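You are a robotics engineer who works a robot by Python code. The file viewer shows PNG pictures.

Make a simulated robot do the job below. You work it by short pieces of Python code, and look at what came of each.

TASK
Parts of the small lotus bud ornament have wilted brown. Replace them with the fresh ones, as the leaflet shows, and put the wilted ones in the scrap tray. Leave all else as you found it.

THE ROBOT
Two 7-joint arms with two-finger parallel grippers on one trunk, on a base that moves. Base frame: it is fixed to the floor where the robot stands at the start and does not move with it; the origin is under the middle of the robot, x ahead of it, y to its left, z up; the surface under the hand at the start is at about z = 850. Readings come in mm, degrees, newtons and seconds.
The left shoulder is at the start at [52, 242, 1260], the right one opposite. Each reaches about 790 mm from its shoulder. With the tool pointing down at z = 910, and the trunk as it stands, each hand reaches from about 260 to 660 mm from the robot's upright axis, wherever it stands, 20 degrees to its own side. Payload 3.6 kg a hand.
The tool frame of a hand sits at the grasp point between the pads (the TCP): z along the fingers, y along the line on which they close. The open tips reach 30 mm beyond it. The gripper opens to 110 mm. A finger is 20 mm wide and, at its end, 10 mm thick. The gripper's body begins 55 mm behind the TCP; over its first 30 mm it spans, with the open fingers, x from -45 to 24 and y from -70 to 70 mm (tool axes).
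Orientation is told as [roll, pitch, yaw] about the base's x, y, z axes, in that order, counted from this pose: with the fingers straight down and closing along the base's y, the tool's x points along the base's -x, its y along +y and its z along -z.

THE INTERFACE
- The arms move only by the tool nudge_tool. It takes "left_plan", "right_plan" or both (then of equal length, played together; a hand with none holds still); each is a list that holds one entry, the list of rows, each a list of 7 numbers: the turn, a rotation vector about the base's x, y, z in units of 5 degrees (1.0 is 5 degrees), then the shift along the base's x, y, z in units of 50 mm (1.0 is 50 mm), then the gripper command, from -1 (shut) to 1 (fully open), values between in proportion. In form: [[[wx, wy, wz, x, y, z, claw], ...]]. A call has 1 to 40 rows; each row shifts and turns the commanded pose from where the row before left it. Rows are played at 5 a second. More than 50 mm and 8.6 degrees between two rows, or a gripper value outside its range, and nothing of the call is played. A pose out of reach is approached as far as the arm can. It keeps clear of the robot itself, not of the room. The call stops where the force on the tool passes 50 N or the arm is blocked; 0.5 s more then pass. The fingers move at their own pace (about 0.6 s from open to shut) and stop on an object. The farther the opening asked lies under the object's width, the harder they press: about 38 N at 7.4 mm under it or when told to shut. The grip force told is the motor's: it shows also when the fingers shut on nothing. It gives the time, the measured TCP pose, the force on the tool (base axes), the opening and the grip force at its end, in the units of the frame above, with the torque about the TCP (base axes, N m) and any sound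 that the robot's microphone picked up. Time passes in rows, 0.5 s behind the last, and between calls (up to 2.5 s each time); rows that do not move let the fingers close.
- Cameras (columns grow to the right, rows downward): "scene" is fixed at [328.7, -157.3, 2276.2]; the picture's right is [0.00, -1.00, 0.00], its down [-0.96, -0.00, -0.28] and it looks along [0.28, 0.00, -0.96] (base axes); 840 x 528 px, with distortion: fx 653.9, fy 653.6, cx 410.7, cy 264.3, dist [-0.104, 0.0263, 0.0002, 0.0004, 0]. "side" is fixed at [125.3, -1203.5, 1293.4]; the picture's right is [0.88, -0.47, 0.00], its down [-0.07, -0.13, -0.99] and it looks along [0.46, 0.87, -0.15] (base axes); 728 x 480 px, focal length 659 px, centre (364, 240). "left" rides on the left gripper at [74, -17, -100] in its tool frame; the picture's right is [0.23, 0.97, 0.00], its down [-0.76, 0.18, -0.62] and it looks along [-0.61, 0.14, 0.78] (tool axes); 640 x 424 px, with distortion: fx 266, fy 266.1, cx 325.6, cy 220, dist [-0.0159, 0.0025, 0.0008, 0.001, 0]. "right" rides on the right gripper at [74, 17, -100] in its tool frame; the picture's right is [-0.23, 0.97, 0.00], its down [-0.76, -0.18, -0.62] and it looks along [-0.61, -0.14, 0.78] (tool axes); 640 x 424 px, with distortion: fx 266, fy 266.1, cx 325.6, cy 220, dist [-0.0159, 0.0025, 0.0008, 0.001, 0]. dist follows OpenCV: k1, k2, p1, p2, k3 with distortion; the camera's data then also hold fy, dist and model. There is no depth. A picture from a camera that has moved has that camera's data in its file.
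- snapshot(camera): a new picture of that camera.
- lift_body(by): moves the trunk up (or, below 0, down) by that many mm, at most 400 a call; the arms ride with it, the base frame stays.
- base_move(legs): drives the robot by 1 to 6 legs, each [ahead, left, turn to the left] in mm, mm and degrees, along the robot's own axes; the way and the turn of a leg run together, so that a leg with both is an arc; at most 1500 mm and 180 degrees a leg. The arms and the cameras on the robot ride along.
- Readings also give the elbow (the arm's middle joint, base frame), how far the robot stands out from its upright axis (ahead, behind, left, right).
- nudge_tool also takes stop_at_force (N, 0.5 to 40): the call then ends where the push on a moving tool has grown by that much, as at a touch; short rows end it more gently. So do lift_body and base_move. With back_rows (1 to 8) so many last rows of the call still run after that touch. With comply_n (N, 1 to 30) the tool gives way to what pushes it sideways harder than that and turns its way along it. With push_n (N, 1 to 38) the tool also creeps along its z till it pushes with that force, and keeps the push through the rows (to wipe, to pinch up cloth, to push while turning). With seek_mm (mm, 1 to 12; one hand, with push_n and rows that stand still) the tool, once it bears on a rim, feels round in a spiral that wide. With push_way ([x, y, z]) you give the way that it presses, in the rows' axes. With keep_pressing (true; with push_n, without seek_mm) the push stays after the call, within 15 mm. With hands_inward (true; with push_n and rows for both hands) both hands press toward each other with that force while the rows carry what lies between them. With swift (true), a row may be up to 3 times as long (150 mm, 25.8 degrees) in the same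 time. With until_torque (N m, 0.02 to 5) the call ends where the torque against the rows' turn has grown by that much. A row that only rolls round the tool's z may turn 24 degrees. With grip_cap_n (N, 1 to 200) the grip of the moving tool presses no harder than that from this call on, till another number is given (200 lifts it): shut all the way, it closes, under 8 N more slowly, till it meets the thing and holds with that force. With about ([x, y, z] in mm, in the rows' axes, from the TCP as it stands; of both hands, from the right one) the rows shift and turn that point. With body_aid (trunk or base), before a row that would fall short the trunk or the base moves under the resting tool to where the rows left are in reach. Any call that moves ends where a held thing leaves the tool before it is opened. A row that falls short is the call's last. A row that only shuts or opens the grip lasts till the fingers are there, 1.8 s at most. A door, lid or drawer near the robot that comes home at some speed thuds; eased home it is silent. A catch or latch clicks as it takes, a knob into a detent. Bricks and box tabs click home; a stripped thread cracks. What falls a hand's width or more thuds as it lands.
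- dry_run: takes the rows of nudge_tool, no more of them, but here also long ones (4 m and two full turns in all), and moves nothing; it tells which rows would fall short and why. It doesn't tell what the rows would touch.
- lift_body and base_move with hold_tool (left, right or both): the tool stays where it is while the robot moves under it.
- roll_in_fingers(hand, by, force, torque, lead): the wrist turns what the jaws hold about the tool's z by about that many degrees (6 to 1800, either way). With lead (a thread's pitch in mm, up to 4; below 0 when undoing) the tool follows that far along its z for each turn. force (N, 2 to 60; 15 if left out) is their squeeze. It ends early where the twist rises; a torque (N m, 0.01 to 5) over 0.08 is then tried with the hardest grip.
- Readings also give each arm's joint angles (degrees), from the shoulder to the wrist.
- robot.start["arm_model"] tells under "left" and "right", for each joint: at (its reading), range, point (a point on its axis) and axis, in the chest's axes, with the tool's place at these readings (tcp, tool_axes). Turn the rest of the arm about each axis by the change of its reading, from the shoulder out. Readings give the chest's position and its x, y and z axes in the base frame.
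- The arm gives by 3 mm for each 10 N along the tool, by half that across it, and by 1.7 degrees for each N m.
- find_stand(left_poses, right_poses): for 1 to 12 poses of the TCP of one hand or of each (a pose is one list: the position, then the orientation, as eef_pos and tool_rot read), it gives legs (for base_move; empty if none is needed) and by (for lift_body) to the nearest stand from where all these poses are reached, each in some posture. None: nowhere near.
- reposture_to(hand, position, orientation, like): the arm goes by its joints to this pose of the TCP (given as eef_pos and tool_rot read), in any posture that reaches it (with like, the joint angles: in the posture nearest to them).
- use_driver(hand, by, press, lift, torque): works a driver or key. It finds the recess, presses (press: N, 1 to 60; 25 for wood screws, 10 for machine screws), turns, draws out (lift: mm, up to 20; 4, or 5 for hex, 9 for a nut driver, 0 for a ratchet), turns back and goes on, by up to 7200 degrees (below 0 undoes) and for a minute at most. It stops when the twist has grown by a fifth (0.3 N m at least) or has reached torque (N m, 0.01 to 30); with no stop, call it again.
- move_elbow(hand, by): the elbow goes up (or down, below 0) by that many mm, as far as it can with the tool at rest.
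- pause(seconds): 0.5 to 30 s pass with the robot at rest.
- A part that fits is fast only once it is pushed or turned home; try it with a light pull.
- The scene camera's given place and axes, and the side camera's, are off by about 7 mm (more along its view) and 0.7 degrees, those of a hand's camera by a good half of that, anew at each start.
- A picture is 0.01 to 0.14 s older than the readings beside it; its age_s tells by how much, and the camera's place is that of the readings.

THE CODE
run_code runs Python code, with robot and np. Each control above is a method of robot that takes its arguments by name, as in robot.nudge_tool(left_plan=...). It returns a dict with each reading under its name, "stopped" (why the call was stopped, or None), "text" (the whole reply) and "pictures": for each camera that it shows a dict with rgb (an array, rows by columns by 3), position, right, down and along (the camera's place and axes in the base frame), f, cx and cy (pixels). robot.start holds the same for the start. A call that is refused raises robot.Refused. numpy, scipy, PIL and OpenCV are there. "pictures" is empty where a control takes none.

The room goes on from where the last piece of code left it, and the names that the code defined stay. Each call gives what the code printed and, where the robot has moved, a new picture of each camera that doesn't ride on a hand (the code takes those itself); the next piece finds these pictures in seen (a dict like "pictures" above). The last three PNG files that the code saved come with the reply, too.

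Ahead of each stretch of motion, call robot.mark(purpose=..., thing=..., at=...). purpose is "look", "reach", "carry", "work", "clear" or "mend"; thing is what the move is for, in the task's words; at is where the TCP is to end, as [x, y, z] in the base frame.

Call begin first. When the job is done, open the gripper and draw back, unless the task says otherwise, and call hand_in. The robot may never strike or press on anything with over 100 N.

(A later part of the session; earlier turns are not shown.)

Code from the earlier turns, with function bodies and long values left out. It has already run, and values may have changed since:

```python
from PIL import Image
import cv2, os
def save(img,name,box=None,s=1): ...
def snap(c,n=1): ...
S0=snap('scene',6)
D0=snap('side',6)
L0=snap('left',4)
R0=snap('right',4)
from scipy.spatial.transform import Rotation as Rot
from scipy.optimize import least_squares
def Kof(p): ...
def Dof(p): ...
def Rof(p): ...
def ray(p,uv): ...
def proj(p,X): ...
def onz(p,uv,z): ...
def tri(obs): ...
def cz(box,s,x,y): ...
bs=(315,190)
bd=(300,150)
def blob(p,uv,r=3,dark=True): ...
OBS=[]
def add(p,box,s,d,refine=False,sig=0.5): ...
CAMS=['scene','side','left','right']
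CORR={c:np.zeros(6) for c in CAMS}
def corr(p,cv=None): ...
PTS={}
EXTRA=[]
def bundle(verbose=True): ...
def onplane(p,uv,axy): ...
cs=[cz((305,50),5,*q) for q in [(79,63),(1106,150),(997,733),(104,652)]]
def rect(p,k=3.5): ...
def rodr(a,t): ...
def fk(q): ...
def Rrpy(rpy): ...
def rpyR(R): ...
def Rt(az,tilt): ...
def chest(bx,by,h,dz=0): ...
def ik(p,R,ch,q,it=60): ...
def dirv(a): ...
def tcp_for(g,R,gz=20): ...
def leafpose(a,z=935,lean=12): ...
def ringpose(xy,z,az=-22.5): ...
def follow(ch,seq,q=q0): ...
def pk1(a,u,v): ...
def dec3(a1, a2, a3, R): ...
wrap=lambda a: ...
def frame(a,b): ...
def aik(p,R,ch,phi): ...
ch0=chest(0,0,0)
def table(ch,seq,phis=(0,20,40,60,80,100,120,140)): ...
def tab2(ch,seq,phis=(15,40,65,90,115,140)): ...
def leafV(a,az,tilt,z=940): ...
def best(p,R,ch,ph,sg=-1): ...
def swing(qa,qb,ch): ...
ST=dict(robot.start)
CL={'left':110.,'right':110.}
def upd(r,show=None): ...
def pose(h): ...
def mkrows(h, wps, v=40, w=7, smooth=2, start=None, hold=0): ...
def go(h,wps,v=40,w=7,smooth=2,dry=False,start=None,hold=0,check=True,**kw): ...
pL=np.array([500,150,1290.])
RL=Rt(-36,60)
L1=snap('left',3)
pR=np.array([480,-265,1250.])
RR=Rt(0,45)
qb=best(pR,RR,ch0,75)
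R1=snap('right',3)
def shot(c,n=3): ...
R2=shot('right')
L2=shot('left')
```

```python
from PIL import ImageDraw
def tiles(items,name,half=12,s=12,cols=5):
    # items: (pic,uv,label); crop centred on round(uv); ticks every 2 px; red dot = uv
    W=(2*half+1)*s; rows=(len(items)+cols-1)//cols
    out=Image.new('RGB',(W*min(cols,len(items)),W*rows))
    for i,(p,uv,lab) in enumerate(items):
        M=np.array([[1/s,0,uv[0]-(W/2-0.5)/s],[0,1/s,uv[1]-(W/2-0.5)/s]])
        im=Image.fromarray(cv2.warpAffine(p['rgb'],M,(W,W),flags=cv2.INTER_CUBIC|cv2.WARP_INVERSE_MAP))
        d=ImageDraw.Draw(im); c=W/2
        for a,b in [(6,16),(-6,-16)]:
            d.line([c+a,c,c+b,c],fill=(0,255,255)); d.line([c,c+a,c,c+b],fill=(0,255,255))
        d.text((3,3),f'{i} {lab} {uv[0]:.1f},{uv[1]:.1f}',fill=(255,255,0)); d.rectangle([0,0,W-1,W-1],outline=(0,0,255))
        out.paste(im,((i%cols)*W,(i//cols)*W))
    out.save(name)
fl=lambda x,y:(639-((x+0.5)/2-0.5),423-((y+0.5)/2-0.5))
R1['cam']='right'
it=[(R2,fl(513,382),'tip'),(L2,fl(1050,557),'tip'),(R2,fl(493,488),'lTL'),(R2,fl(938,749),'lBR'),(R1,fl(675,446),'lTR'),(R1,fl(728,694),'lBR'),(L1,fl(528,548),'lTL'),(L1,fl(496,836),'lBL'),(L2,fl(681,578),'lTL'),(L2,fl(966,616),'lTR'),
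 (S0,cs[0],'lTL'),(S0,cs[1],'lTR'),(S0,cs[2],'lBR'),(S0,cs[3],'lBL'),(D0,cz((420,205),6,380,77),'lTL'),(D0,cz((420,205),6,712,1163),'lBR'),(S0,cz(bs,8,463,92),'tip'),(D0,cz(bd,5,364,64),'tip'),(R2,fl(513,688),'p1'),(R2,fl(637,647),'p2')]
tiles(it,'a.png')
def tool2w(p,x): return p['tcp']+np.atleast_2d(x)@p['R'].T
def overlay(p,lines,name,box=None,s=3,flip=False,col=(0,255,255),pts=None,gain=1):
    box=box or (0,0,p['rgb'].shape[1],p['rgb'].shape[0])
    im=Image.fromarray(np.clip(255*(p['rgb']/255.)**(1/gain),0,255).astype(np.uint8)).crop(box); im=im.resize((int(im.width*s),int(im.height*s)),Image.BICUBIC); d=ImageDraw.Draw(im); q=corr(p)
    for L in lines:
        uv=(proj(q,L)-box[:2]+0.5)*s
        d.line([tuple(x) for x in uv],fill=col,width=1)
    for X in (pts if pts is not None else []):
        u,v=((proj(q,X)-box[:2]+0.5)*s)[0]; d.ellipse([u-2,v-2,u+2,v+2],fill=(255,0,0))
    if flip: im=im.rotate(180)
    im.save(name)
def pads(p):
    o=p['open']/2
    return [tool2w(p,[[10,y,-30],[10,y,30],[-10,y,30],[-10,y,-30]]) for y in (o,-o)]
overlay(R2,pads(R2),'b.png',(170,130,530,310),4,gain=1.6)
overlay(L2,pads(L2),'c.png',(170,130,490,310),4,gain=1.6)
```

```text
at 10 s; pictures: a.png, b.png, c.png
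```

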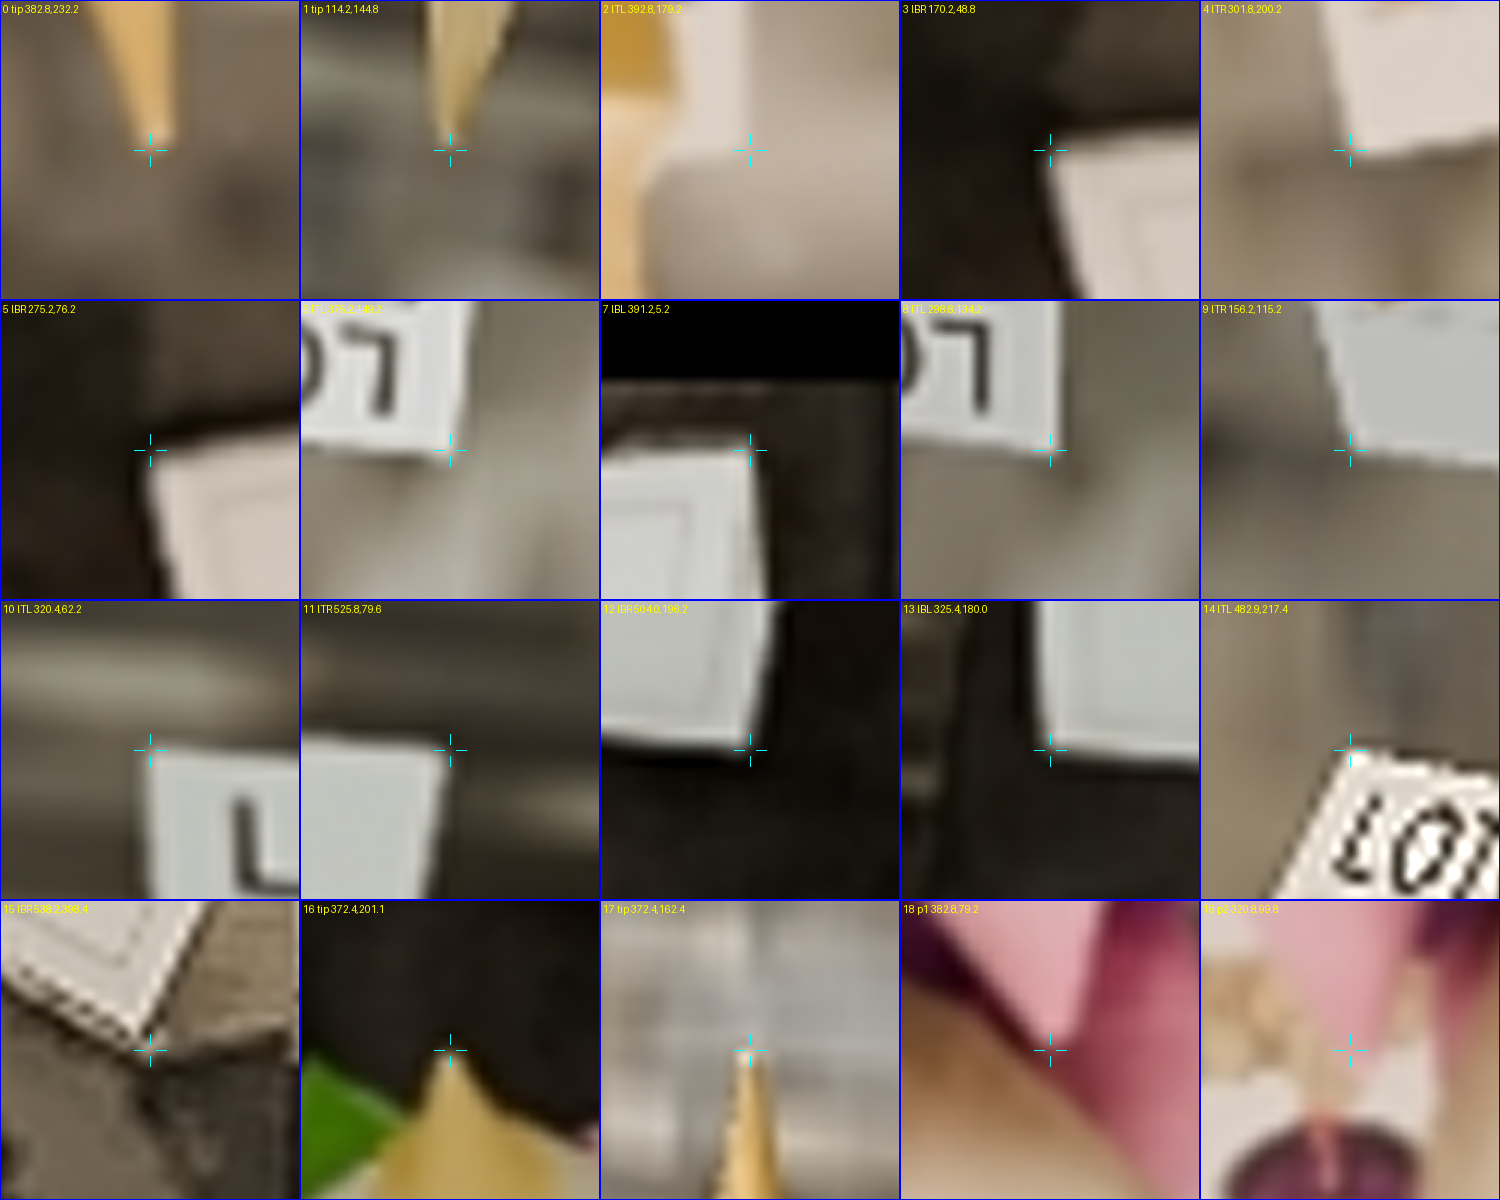

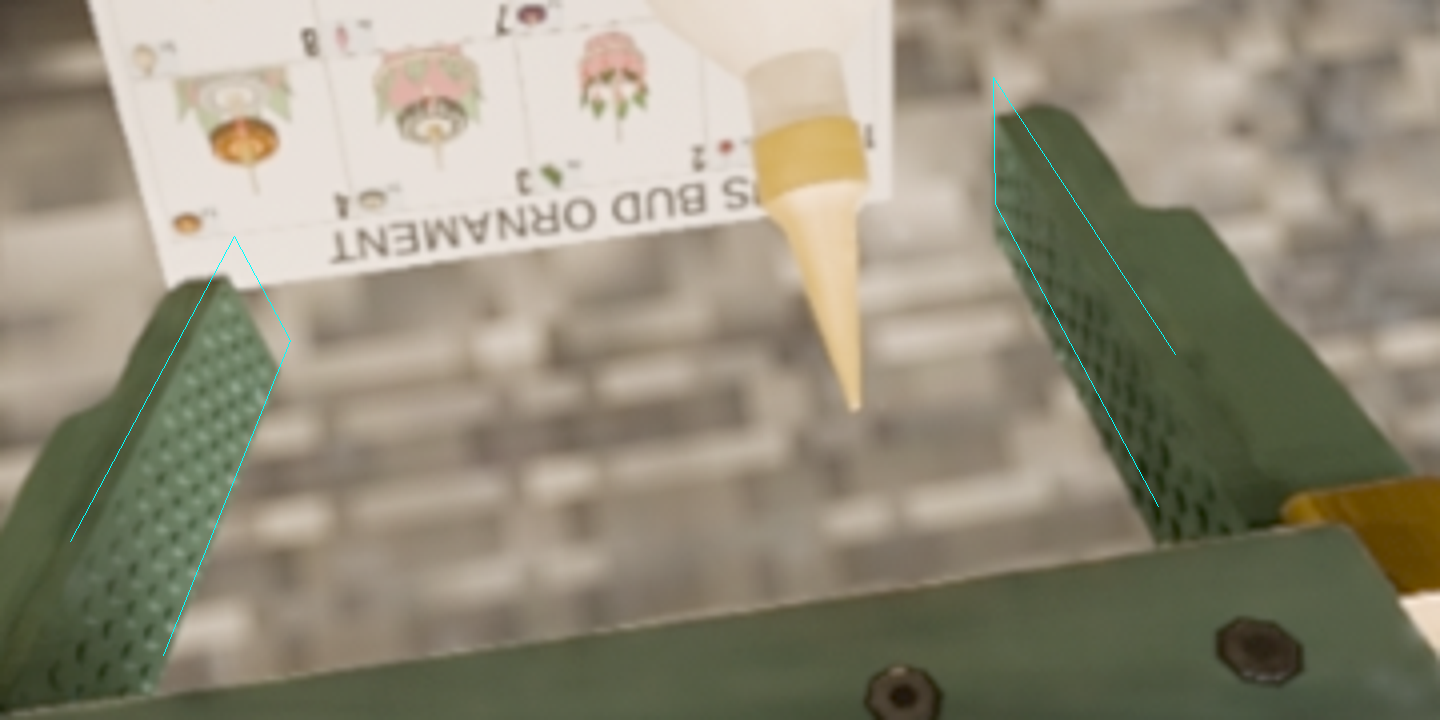

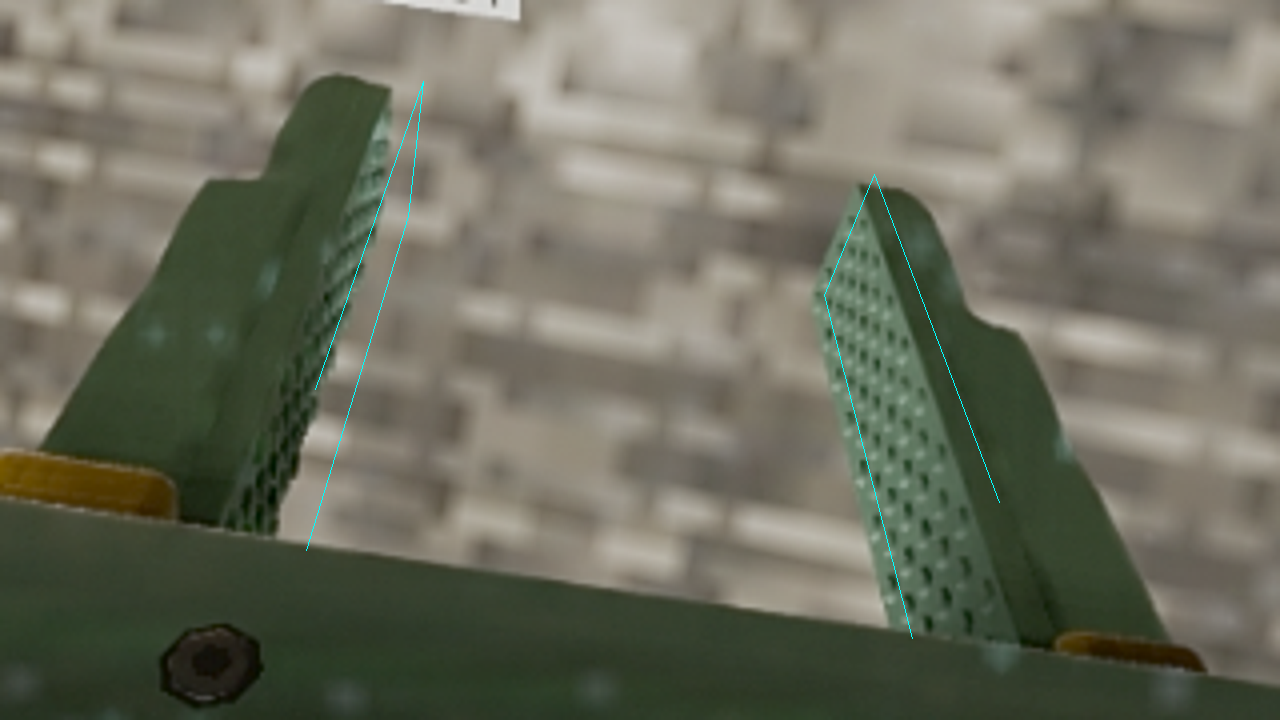

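```python
OBS[:]=[o for o in OBS if o[1]!='tip']
offs={0:(0.4,-0.2),1:(0,0),2:(0,0.2),3:(-0.3,0.1),4:(0.1,0.9),5:(-0.3,0.5),6:(0.2,0.7),7:(0.2,0),8:(0.5,0.2),9:(0.3,0),10:(-0.2,-0.3),11:(0,-0.1),12:(-0.2,0.2),13:(-0.4,-0.1),14:(0,-0.3),15:(-0.8,-0.8),16:(0,0.3),17:(0,0)}
for i,o in offs.items():
    p,uv,k=it[i]; OBS.append((p,k,(uv[0]+o[0],uv[1]+o[1]),0.5))
FOBS=[(R2,(1,-1),cz((170,130),4,228,278),0.5),(R2,(-1,-1),cz((170,130),4,281,370),0.8),(R2,(1,1),cz((170,130),4,994,118),0.5),
      (L2,(1,-1),cz((170,130),4,391,89),0.5),(L2,(1,1),cz((170,130),4,857,185),0.5),(L2,(-1,1),cz((170,130),4,814,292),0.8)]
PTS['fing']=np.array([10.,0,30])
def bundle(verbose=True,show=None,ps=(.4,.1)):
    cnt={}
    for o in OBS: cnt[o[1]]=cnt.get(o[1],0)+1
    names=sorted({k for k in cnt if cnt[k]>1}|{'fing'})
    for k in names:
        if k not in PTS: PTS[k]=tri([(corr(o[0]),o[2]) for o in OBS if o[1]==k])[0]
    ob=[o for o in OBS if o[1] in names]
    pics=list({id(o[0]):o[0] for o in ob}.values())
    hp=[p for p in pics if p['cam'] in('left','right')]
    x0=np.r_[np.concatenate([CORR[c] for c in CAMS]),np.concatenate([PTS[k] for k in names]),np.zeros(6*len(hp))]
    n0=24+3*len(names)
    byp=[(p,[o for o in ob if o[0] is p],[j for j,h in enumerate(hp) if h is p]) for p in pics]
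    def f(x,det=False):
        cv={c:x[6*i:6*i+6] for i,c in enumerate(CAMS)}
        X={k:x[24+3*i:27+3*i] for i,k in enumerate(names)}
        r=[]
        for p,oo,js in byp:
            c=cv[p['cam']].copy()
            for j in js: c=c+x[n0+6*j:n0+6*j+6]
            e=proj(corr(p,c),[X[o[1]] for o in oo])-np.array([o[2] for o in oo])
            if det:
                for o,ee in zip(oo,e):
                    if np.linalg.norm(ee)>2.2*o[3]: print('  res',p['cam'],o[1],ee)
            r.append((e/np.array([[o[3]] for o in oo])).ravel())
        fg=X['fing']
        for p,(sx,sy),uv,sg in FOBS:
            e=proj(corr(p,cv[p['cam']]),tool2w(p,[sx*fg[0],sy*(p['open']/2+fg[1]),fg[2]]))[0]-uv
            if det: print('  fing',p['cam'],sx,sy,e)
            r.append(e/sg)
        r.append((fg-[10,0,30])/[0.7,0.7,1])
        for c in CAMS:
            k=1 if c in('scene','side') else 0.55
            r.append(cv[c]/(k*np.array([4,4,7,.45,.45,.45])))
        r.append((x[n0:].reshape(-1,6)/np.repeat(ps,3)).ravel())
        for e in EXTRA: r.append(np.atleast_1d(e(X,cv)))
        return np.concatenate(r)
    s=least_squares(f,x0,loss='soft_l1',f_scale=2)
    for i,c in enumerate(CAMS): CORR[c]=s.x[6*i:6*i+6]
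    for i,k in enumerate(names): PTS[k]=s.x[24+3*i:27+3*i]
    for j,h in enumerate(hp): h['dpose']=s.x[n0+6*j:n0+6*j+6]
    if verbose:
        print('rms',np.sqrt(np.mean(s.fun**2))); f(s.x,True)
        for c in CAMS: print(c,np.round(CORR[c],2).tolist())
        for k in (show or names): print(k,PTS[k])
        print(np.round(s.x[n0:].reshape(-1,6),2).tolist())
    return s
s=bundle()
```

```text
rms 0.4730456950813895
  res left cNL [-2.1  1.1]
  fing right 1 -1 [ 0.1 -0.3]
  fing right -1 -1 [-0.4 -0.3]
  fing right 1 1 [0.1 0.2]
  fing left 1 -1 [0.1 0.1]
  fing left 1 1 [ 0.1 -0.2]
  fing left -1 1 [-0.3  0.5]
scene [0.25, 2.68, -3.42, 0.48, -0.3, 0.04]
side [0.12, 0.02, -3.33, -0.09, 0.18, -0.22]
left [0.98, 0.06, 6.47, -0.07, 0.08, -0.46]
right [1.82, -6.07, -5.59, -0.01, -0.18, -0.1]
cFL [524.4 -26.4 872.9]
cFR [ 515.6 -437.6  873. ]
cNL [380.6 -23.9 872.9]
cNR [ 372.4 -434.6  872.8]
f1 [ 476.6 -286.5  872.9]
f2 [ 475.5 -328.4  872.9]
f3 [ 474.9 -370.6  872.9]
f4 [ 473.8 -412.4  872.9]
fing [ 9.1  0.7 29.4]
lBL [931.6  38.8 853.6]
lBR [ 892.5 -381.8  851.9]
lTL [1082.3   23.7 1114.5]
lTR [1044.8 -396.5 1113.6]
n1 [ 406.6 -284.8  872.9]
n2 [ 405.5 -326.8  873. ]
n3 [ 404.7 -368.7  872.9]
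n4 [ 403.8 -410.9  872.9]
tA [390.4 -57.8 935.3]
tB [ 387.8 -174.3  936.1]
tC [ 462.9 -174.9  935.3]
tip [ 722.8  -97.5 1251.8]
whub [ 635.5 -329.2  898.5]
[[0.08, 0.08, 0.01, 0.07, -0.04, 0.04], [-0.03, -0.08, 0.0, -0.03, 0.04, -0.07], [-0.05, 0.04, -0.06, -0.03, 0.03, -0.02], [0.01, -0.02, 0.02, 0.02, 0.01, -0.0], [0.03, 0.01, 0.03, 0.01, -0.03, -0.0], [0.02, -0.02, -0.02, -0.02, -0.03, 0.01]]
at 10 s; pictures: none, as the robot has not moved
```

```python
Sc,Dc=corr(S0),corr(D0); ax=PTS['tip'][:2].copy(); A3=np.r_[ax,0]
def circ(xy,r,z,n=48): t=np.linspace(0,2*np.pi,n+1); return np.c_[xy[0]+r*np.cos(t),xy[1]+r*np.sin(t),np.full(n+1,z)]
for k,xy in dict(spL=(329,208),spR=(402,208),spbL=(329,252),neckL=(331,296),neckR=(399,296),purTL=(219,548),purTR=(507,545),orTL=(199,715),orTR=(527,712),brTL=(196,835),brTR=(537,835),plateL=(98,912),plateR=(631,905),footL=(167,1075),footR=(560,1075)).items():
    print(k,onplane(Dc,cz(bd,5,*xy),ax))
mod=[(14,1197.5),(14,1181),(13,1164),(14,1087),(14,1070),(55,1069),(55,1039),(14,1003),(63,1002),(63,971),(67,952),(105,921),(78,848)]
Ls=[circ(ax,r,z) for r,z in mod]
overlay(R2,Ls,'a.png',(280,0,420,245),5,flip=True)
overlay(D0,Ls,'b.png',(310,155,440,385),5.5)
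overlay(R1,Ls,'c.png',(340,0,510,200),6,flip=True)
```

```text
spL (-13.7, 1197.1)
spR (14.2, 1197.0)
spbL (-13.8, 1180.3)
neckL (-13.1, 1163.3)
neckR (13.0, 1163.3)
purTL (-57.0, 1065.1)
purTR (54.9, 1066.1)
orTL (-65.4, 998.7)
orTR (63.0, 999.8)
brTL (-67.0, 950.3)
brTR (67.1, 950.2)
plateL (-106.1, 919.0)
plateR (104.4, 921.8)
footL (-79.6, 851.9)
footR (76.8, 851.9)
at 10 s; pictures: a.png, b.png, c.png
```

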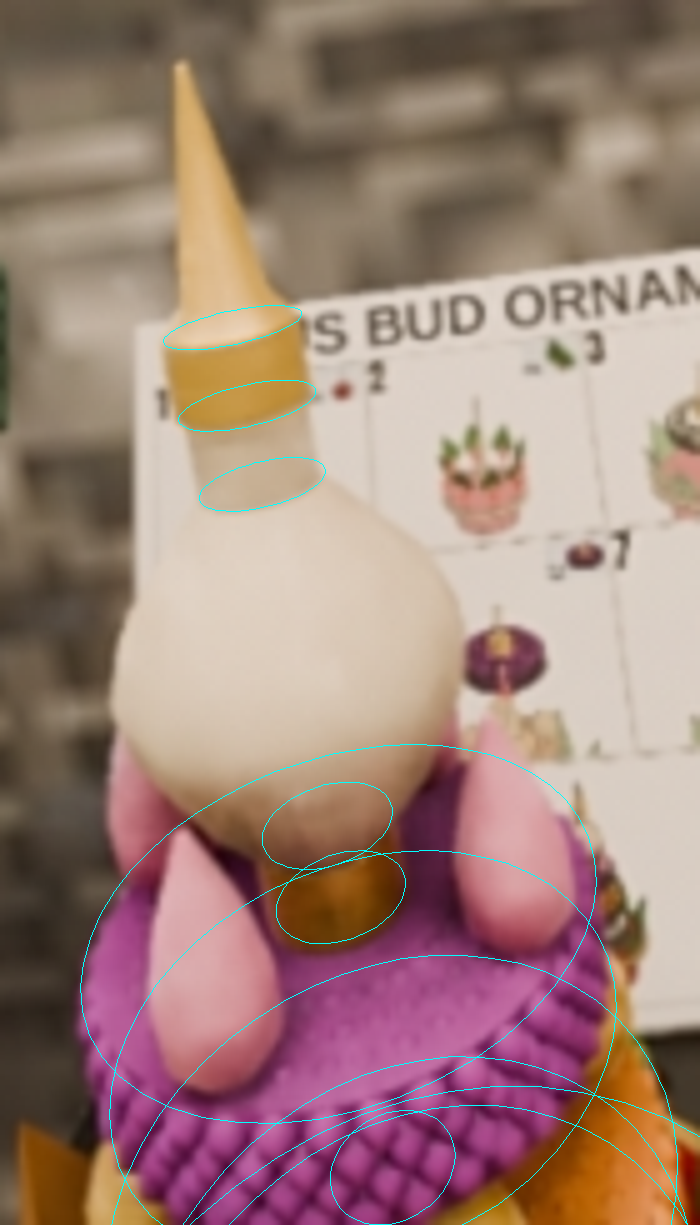

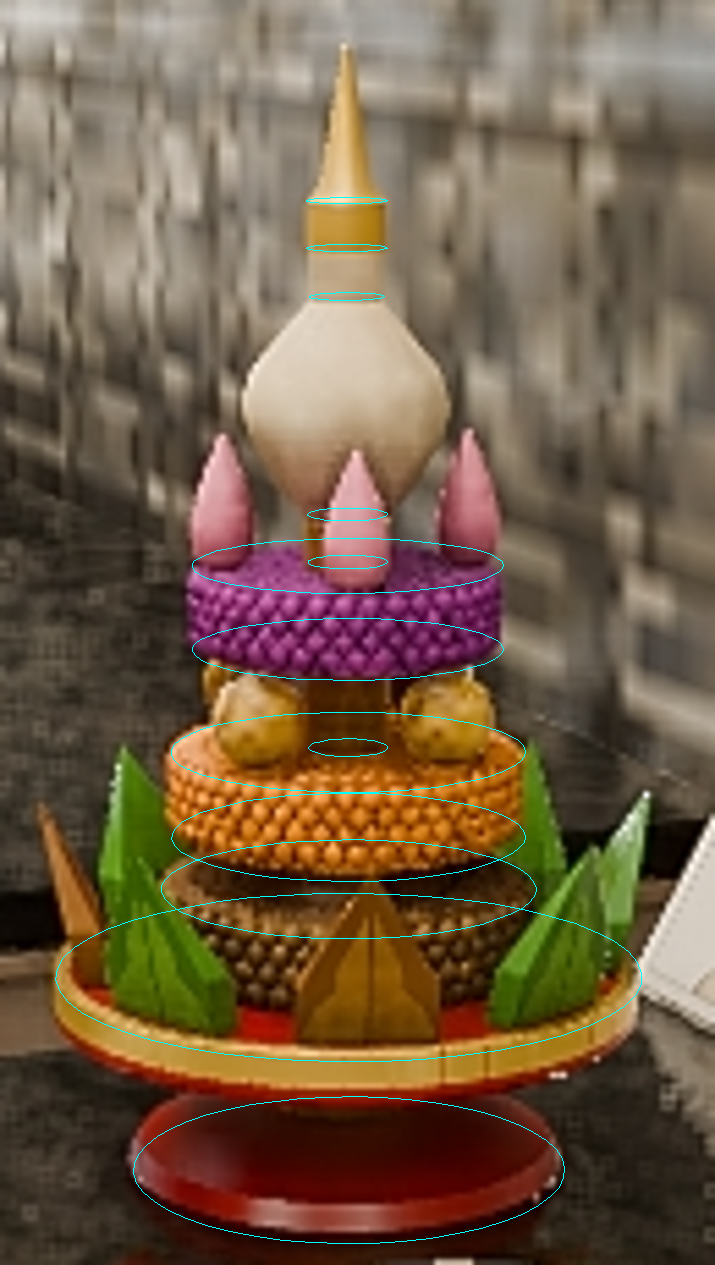

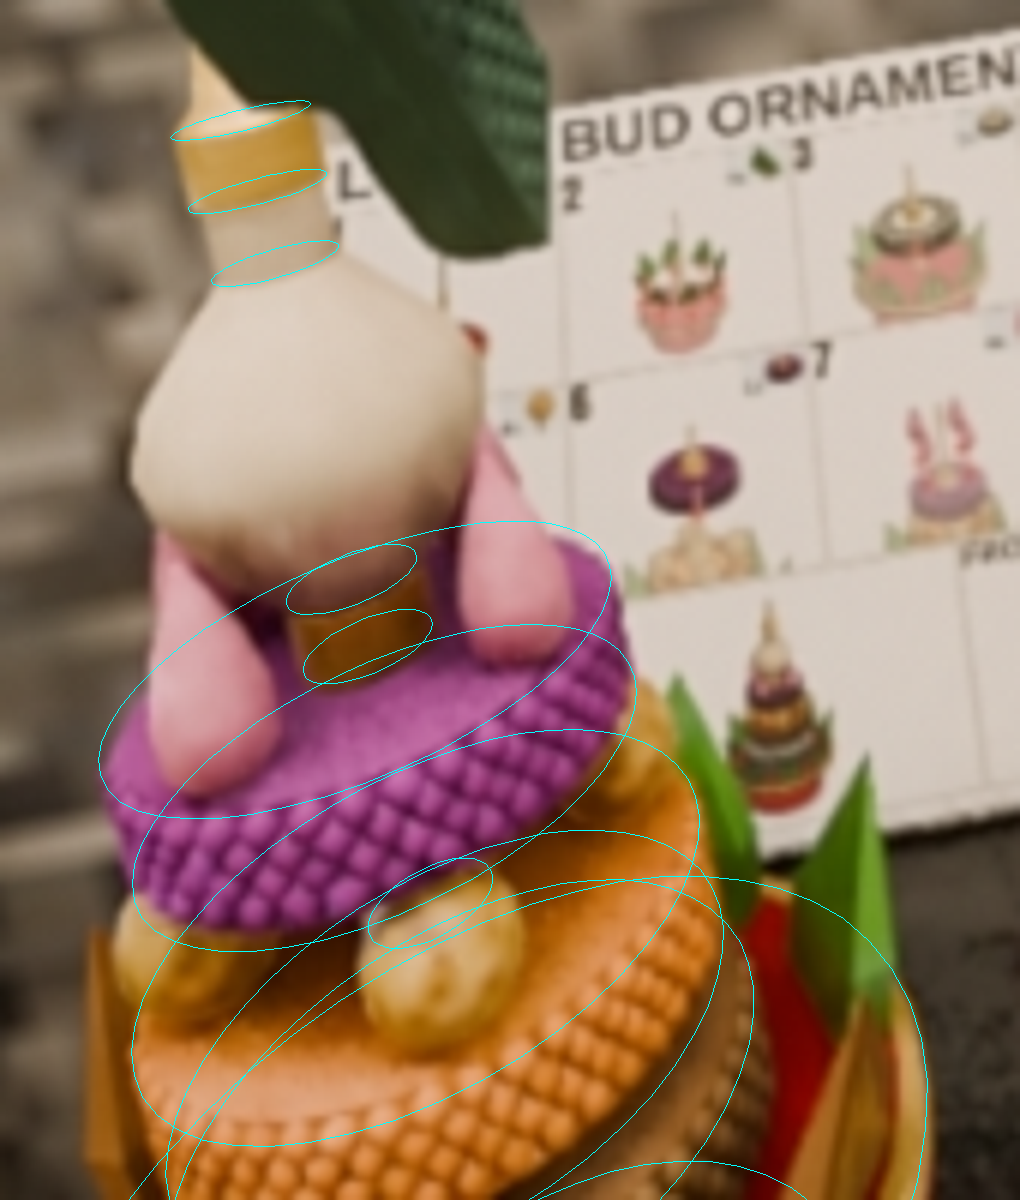

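```python
CORN=np.array([9.1,0,29.4])
def gp(xy,zc,az,tilt=45,back=0):
    R=Rt(az,tilt); return np.array([xy[0],xy[1],zc])-back*dirv(az)-R@CORN,R
gS=gp(ax,1182.5,5)
robot.mark(purpose='reach',thing='gold spire',at=gS[0].tolist())
a=gp(ax,1192,5,back=55)
go('right',[(a[0],a[1],46,35),(gS[0],gS[1],46,18)])
R3=shot('right');D3=shot('side')
Ls=[circ(ax,r,z) for r,z in mod[:4]]
overlay(R3,Ls+pads(R3),'a.png',(240,60,430,290),5,flip=True)
overlay(D3,Ls+pads(R3),'b.png',(300,120,420,260),7)
print(gS[0])
```

```text
t=12.2 stop=None right p=[707.7, -100.2, 1209.3] rot=[0.2, -45.0, 4.9] F=[-0.1, -1.1, -0.4] T=[0.01, 0.04, -0.01] open=45.9 grip=0.0
   q=[88.0, 42.0, -66.0, 101.0, 83.0, -103.0, 87.0] elbow=[435.9, -346.7, 1245.4] chest=[110.4, 43.7, 1266.7]
   > right joints allow a turn about the tool's z of: [80.0, -260.0]
[ 708.5  -98.7 1209.7]
at 12 s; pictures: scene, side, a.png, b.png
```

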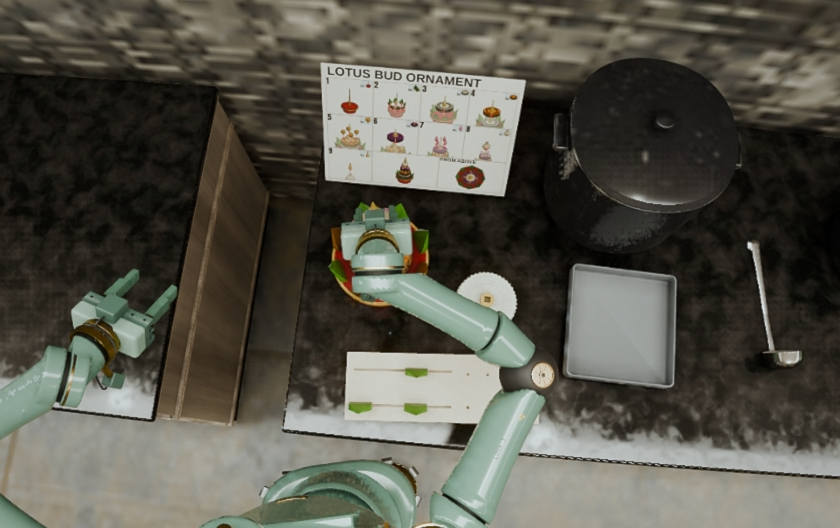

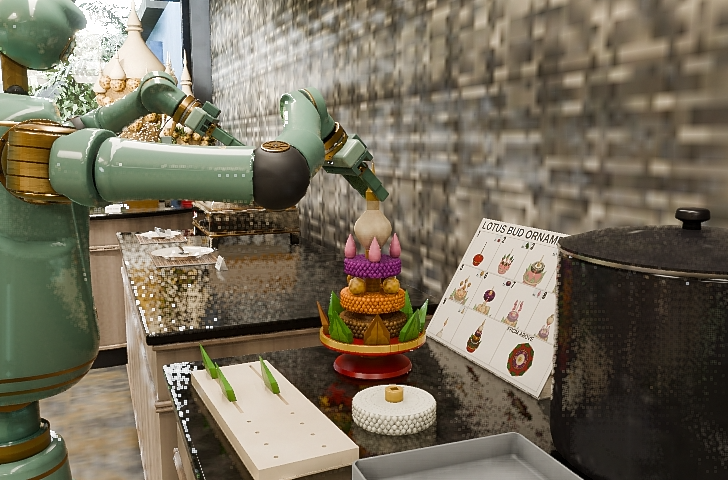

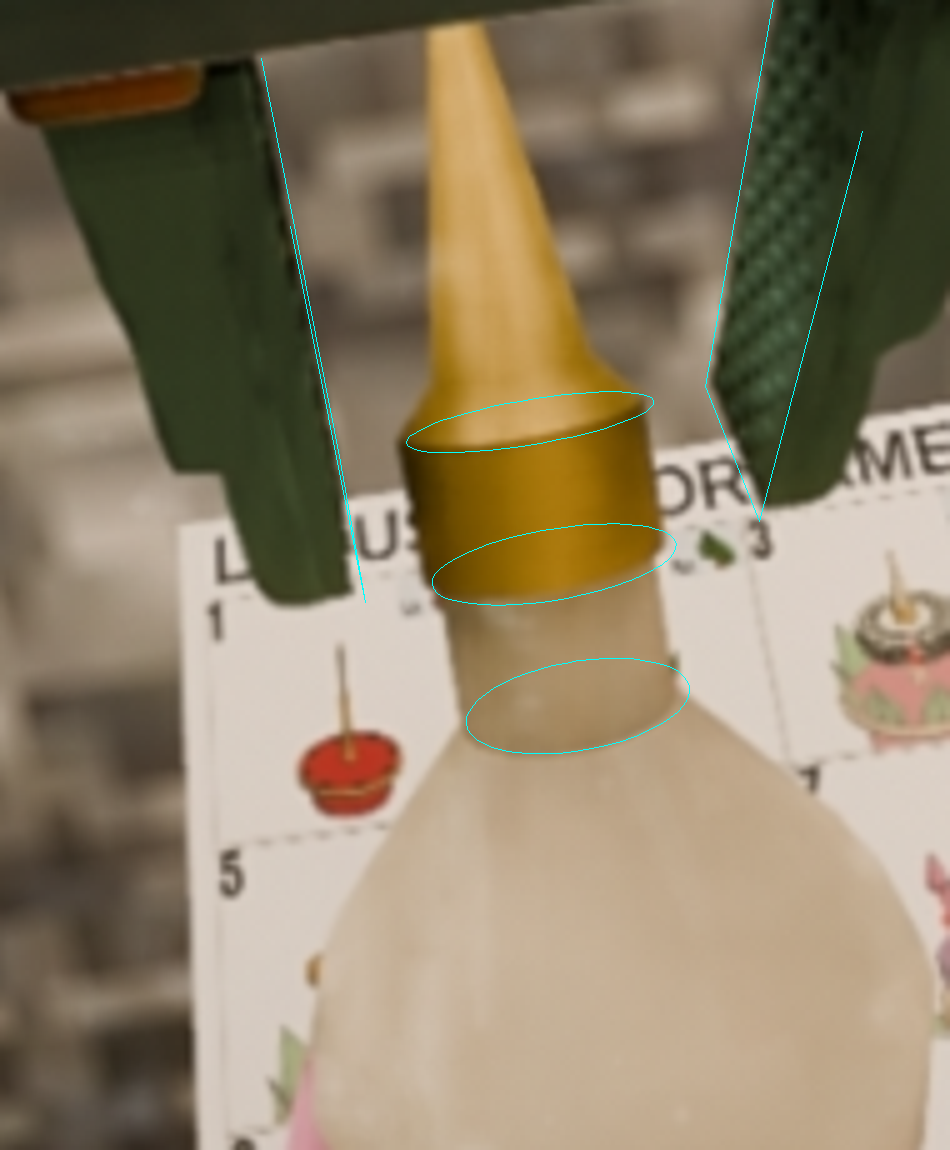

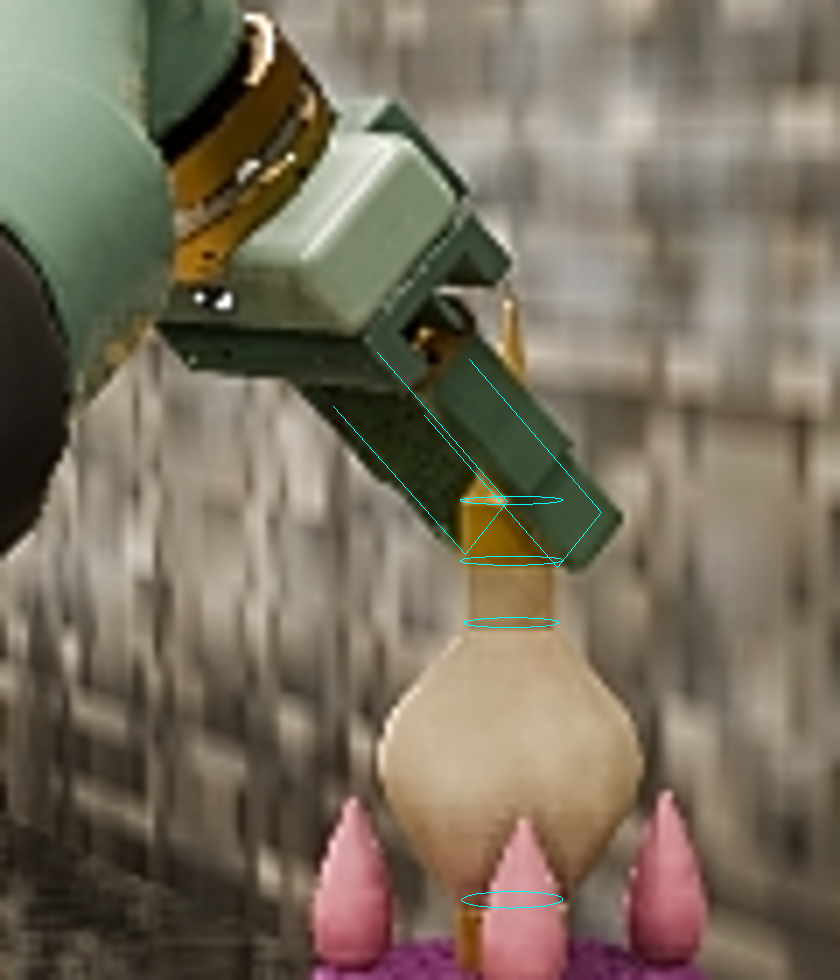

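```python
CMD={h:pose(h) for h in('left','right')}
def go(h,wps,v=40,w=7,smooth=2,dry=False,hold=0,check=True,**kw):
    rows,c,tr=mkrows(h,wps,v,w,smooth,CMD[h],hold)
    assert len(rows)<=40,len(rows)
    if dry or check:
        d=robot.dry_run(**{h+'_plan':[rows]})['text']
        if dry or 'every row is in reach' not in d:
            print('DRY',len(rows),d)
            if dry: return tr
            raise RuntimeError('not in reach')
    r=robot.nudge_tool(**{h+'_plan':[rows]},**kw); CL[h]=c
    upd(r,h)
    if r['stopped']: CMD[h]=pose(h)
    else:
        CMD[h]=(np.array(wps[-1][0],float),wps[-1][1])
        p,R=pose(h); print('   meas-cmd',np.round(p-CMD[h][0],1),np.round(np.degrees(Rot.from_matrix(R@CMD[h][1].T).as_rotvec()),2).tolist())
    return r
def grip(h,op,cap=None,shift=(0,0,0),hold=2):
    c=op/55-1; rows=[]
    if np.any(shift): rows.append([0,0,0,*(np.array(shift)/50),CL[h]/55-1])
    rows+=[[0]*6+[c]]*(1+hold)
    kw={} if cap is None else dict(grip_cap_n=cap)
    r=robot.nudge_tool(**{h+'_plan':[rows]},**kw); CL[h]=op; CMD[h]=(CMD[h][0]+shift,CMD[h][1]); upd(r,h)
    p,R=pose(h); print('   meas-cmd',np.round(p-CMD[h][0],1)); return r
grip('right',0,12,shift=(0.4,2.3,0))
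R4=shot('right');D4=shot('side')
overlay(R4,Ls,'a.png',(240,60,430,290),5,flip=True)
overlay(D4,Ls,'b.png',(300,120,420,260),7)
```

```text
t=14.3 stop=None right p=[708.8, -96.6, 1210.9] rot=[0.1, -45.0, 4.9] F=[1.5, -0.1, 2.1] T=[0.03, -0.03, 0.01] open=27.0 grip=10.2
   q=[88.0, 42.0, -66.0, 101.0, 83.0, -103.0, 88.0] elbow=[436.7, -346.2, 1249.7] chest=[110.2, 44.7, 1265.6]
   > right joints allow a turn about the tool's z of: [80.0, -260.0]
   meas-cmd [0.7 1.3 1.6]
at 14 s; pictures: scene, side, a.png, b.png
```

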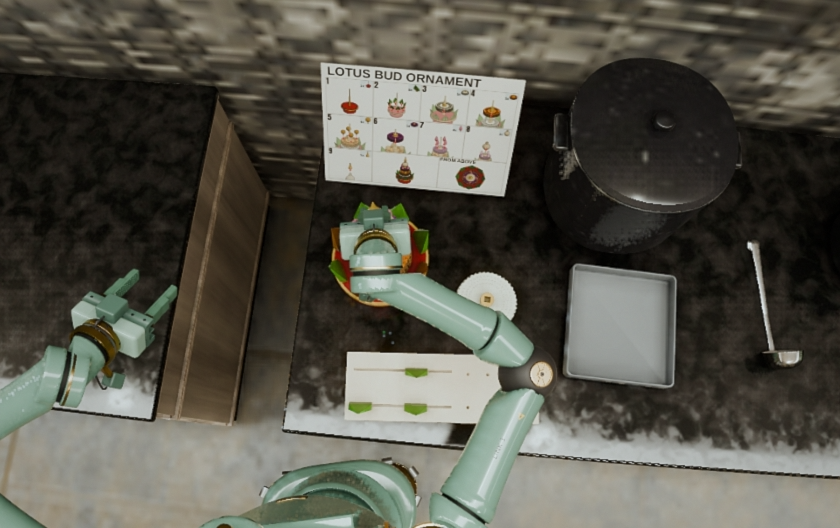

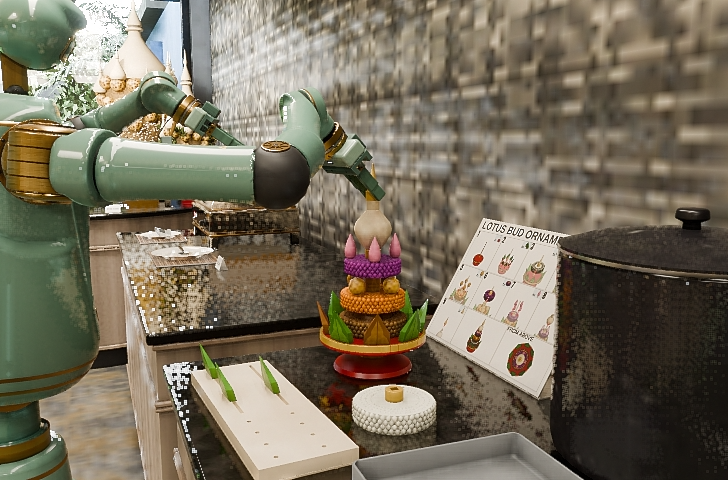

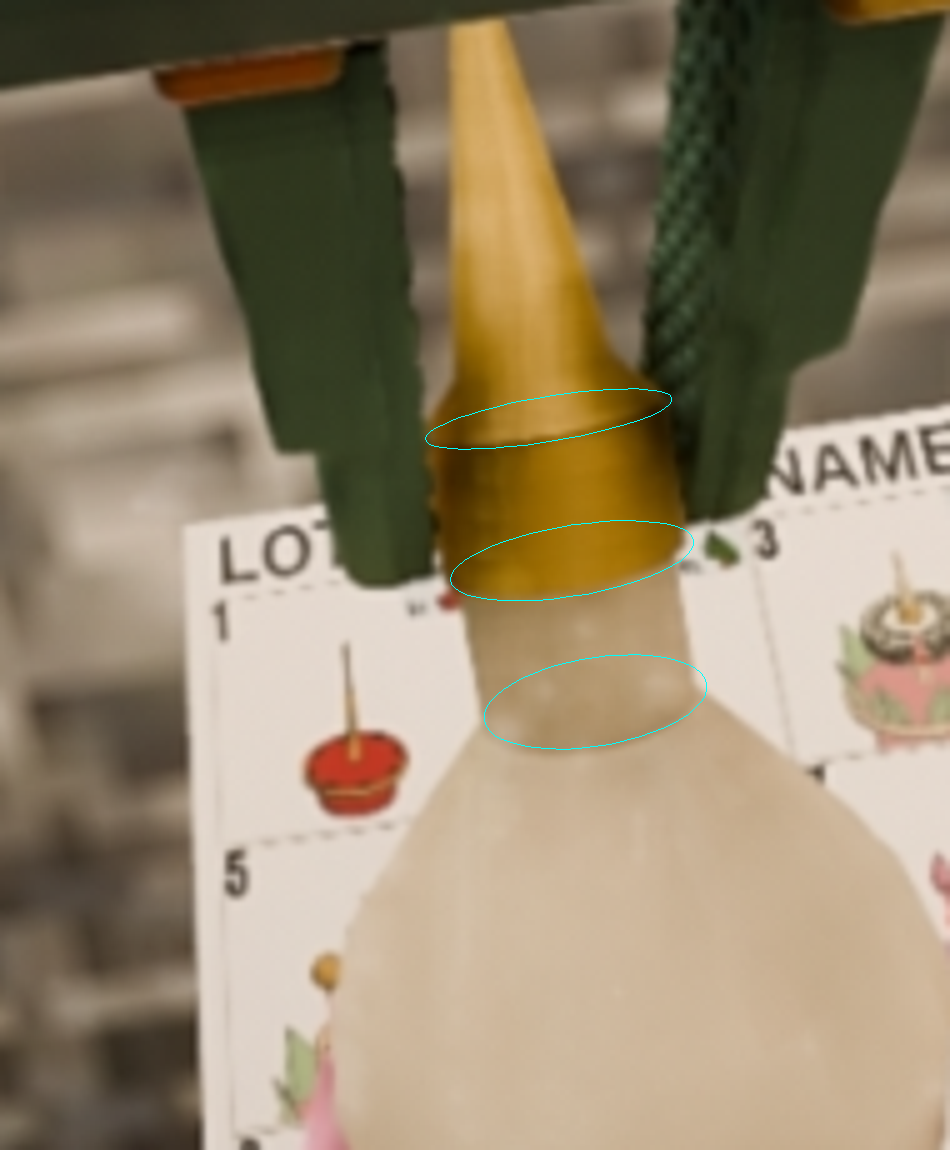

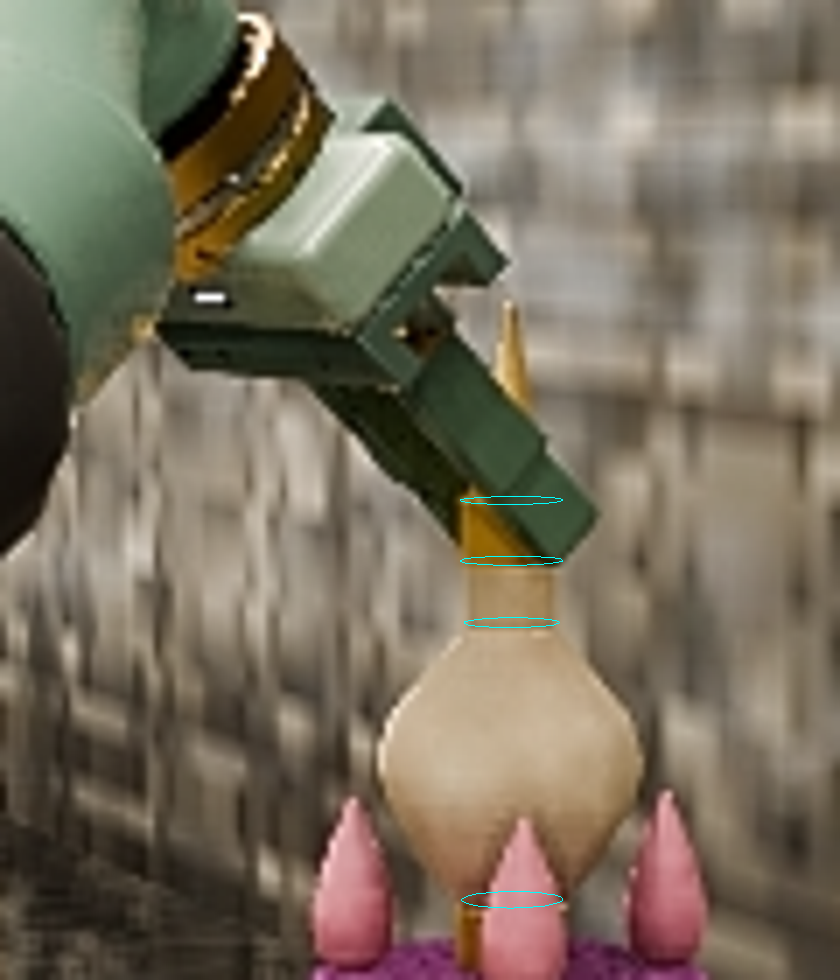

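```python
np.set_printoptions(precision=2)
for p in (R2,R3,R4):
    print(p['tcp'],p['position'],p['R'].T@(p['position']-p['tcp']),(Rof(p)@p['R']).round(4).tolist())
for i in range(3):
    r=robot.snapshot(camera='right'); print(r['pictures']['right']['position'],r['text'][:200])
R0['tcp'],R0['R']=np.array(robot.start['right_eef_pos']),Rrpy(robot.start['right_tool_rot'])
p=R0;print(p['R'].T@(p['position']-p['tcp']),(Rof(p)@p['R']).round(4).tolist())
```

```text
[ 592.6 -154.4 1249.4] [ 467.1 -154.7 1268.7] [  74.35   17.51 -101.43] [[-0.2267, 0.974, -0.0002], [-0.7617, -0.1775, -0.6232], [-0.607, -0.1411, 0.7821]]
[ 707.7 -100.2 1209.3] [ 582.2  -93.3 1229.1] [  74.     17.95 -101.94] [[-0.2265, 0.974, -0.0001], [-0.762, -0.1772, -0.6229], [-0.6067, -0.141, 0.7823]]
[ 708.8  -96.6 1210.9] [ 581.8  -91.2 1229.1] [  76.28   16.41 -101.99] [[-0.2259, 0.9741, -0.0016], [-0.7618, -0.1777, -0.623], [-0.6072, -0.1395, 0.7822]]
[ 581.8  -91.2 1229.1] taken
[ 581.8  -91.2 1229.1] taken
[ 581.8  -91.2 1229.1] taken
[  74.15   15.72 -101.07] [[-0.2263, 0.974, -0.005], [-0.7607, -0.1799, -0.6236], [-0.6084, -0.1373, 0.7817]]
at 14 s; pictures: none, as the robot has not moved
```

```python
for p in (L0,): 
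    t,R=np.array(robot.start['left_eef_pos']),Rrpy(robot.start['left_tool_rot']); print(R.T@(p['position']-t))
print(L2['R'].T@(L2['position']-L2['tcp']))
MT={'right':np.array([74.4,17.2,-101.]),'left':np.array([74.4,-17.2,-101.])}
def _m(sg):
    al=np.array([-0.607,-0.1411*sg,0.7821]);al/=np.linalg.norm(al); r=np.array([-0.1411*sg,0.607,0]);r/=np.linalg.norm(r); return np.array([r,np.cross(al,r),al])
MR={'right':_m(1),'left':_m(-1)}
def settool(p):
    h=p['cam']; R=Rof(p).T@MR[h]; p['R']=R; p['tcp']=np.array(p['position'])-R@MT[h]; return p
def shot(c,n=3):
    p=snap(c,n); p['cam']=c
    if c in('left','right'): settool(p); p['open']=ST[c+'_opening']
    return p
for p in (R0,R1,R2,R3,R4,L0,L1,L2): settool(p); print(p['cam'],p['tcp'],rpyR(p['R']))
def cpose(h): p=shot(h,1); return p['tcp'],p['R']
LOG=[]
def report(h):
    p,R=cpose(h); pr,Rr=pose(h); LOG.append((h,p,R,pr,Rr,CMD[h]))
    print('   cam pose',p,rpyR(R),'cam-cmd',p-CMD[h][0],np.degrees(Rot.from_matrix(R@CMD[h][1].T).as_rotvec()),'read-cam(tool)',R.T@(pr-p))
def go(h,wps,v=40,w=7,smooth=2,dry=False,hold=0,check=True,**kw):
    rows,c,tr=mkrows(h,wps,v,w,smooth,CMD[h],hold)
    assert len(rows)<=40,len(rows)
    if dry or check:
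        d=robot.dry_run(**{h+'_plan':[rows]})['text']
        if dry or 'every row is in reach' not in d:
            print('DRY',len(rows),d)
            if dry: return tr
            raise RuntimeError('not in reach')
    r=robot.nudge_tool(**{h+'_plan':[rows]},**kw); CL[h]=c
    upd(r,h)
    CMD[h]=cpose(h) if r['stopped'] else (np.array(wps[-1][0],float),wps[-1][1])
    report(h); return r
def grip(h,op,cap=None,shift=(0,0,0),hold=2):
    c=op/55-1; rows=[]
    if np.any(shift): rows.append([0,0,0,*(np.array(shift)/50),CL[h]/55-1])
    rows+=[[0]*6+[c]]*(1+hold)
    kw={} if cap is None else dict(grip_cap_n=cap)
    r=robot.nudge_tool(**{h+'_plan':[rows]},**kw); CL[h]=op; CMD[h]=(CMD[h][0]+shift,CMD[h][1]); upd(r,h)
    report(h); return r
s=bundle(show=['tip','fing','whub','n1'],ps=(.2,.05))
CMD={h:cpose(h) for h in('left','right')}
SP0=CMD['right']
UP=np.array([0,0,1.])
robot.mark(purpose='carry',thing='gold spire',at=[486,-285,903])
go('right',[(SP0[0]+42*UP,SP0[1])],v=9,hold=0)
R5=shot('right');D5=shot('side')
overlay(R5,Ls,'a.png',(240,30,430,260),5,flip=True)
overlay(D5,Ls,'b.png',(300,120,420,260),7)
```

```text
[  73.63  -17.27 -100.2 ]
[  73.4   -16.93 -100.3 ]
right [ 313.92 -150.59 1253.72] [0.17 0.1  0.01]
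right [ 481.06 -266.28 1249.54] [ -0.12 -44.96   0.24]
right [ 592.29 -154.14 1249.74] [ -0.27 -44.9    8.37]
right [ 707.25  -99.48 1210.21] [  0.21 -44.98   4.89]
right [ 706.86  -97.36 1210.28] [  0.17 -45.01   4.94]
left [ 343.31   66.33 1273.31] [-0.04 -0.02  0.08]
left [ 501.56  149.25 1290.13] [  0.27 -54.8  -30.04]
left [ 555.16  259.29 1289.79] [  0.19 -54.79 -21.91]
rms 0.49446327323613926
  res left cNL [-1.96  0.95]
  fing right 1 -1 [-0.03 -0.4 ]
  fing right -1 -1 [-0.41 -0.21]
  fing right 1 1 [0.15 0.19]
  fing left 1 -1 [0.16 0.23]
  fing left 1 1 [-0.02 -0.29]
  fing left -1 1 [-0.39  0.45]
scene [-0.17, 2.98, -3.56, 0.47, -0.3, 0.05]
side [-0.2, -0.0, -2.9, -0.11, 0.18, -0.19]
left [1.03, 0.53, 6.67, -0.1, 0.11, -0.53]
right [2.03, -6.04, -6.3, 0.05, -0.22, -0.09]
tip [ 722.48  -97.02 1252.11]
fing [ 9.13  0.87 29.56]
whub [ 635.31 -328.87  898.95]
n1 [ 406.53 -284.41  873.27]
[[0.04, 0.05, 0.02, 0.03, -0.02, 0.02], [-0.0, -0.05, -0.02, -0.03, 0.02, -0.03], [-0.03, -0.01, -0.02, -0.02, 0.02, -0.0], [-0.0, 0.02, 0.01, 0.03, -0.0, 0.01], [0.01, -0.0, 0.01, 0.0, -0.01, -0.0], [0.01, -0.01, -0.01, -0.01, -0.01, 0.0]]
t=16.0 stop=stopped in row 7 (right hand): the held thing left the tool; the commanded pose is now the measured one right p=[708.6, -96.1, 1244.6] rot=[0.1, -45.2, 4.7] F=[1.4, 0.8, -0.4] T=[0.0, -0.04, -0.08] open=18.5 grip=8.2
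   q=[92.0, 41.0, -65.0, 99.0, 87.0, -107.0, 88.0] elbow=[441.1, -337.9, 1267.1] chest=[110.1, 45.0, 1265.6]
   > right joints allow a turn about the tool's z of: [80.0, -260.0]
   > stopped in row 7 (right hand): the held thing left the tool; the commanded pose is now the measured one
   cam pose [ 709.06  -97.85 1243.73] [  0.1  -45.12   4.63] cam-cmd [0. 0. 0.] [0. 0. 0.] read-cam(tool) [-0.4   1.79 -0.83]
at 16 s; pictures: scene, side, a.png, b.png
```

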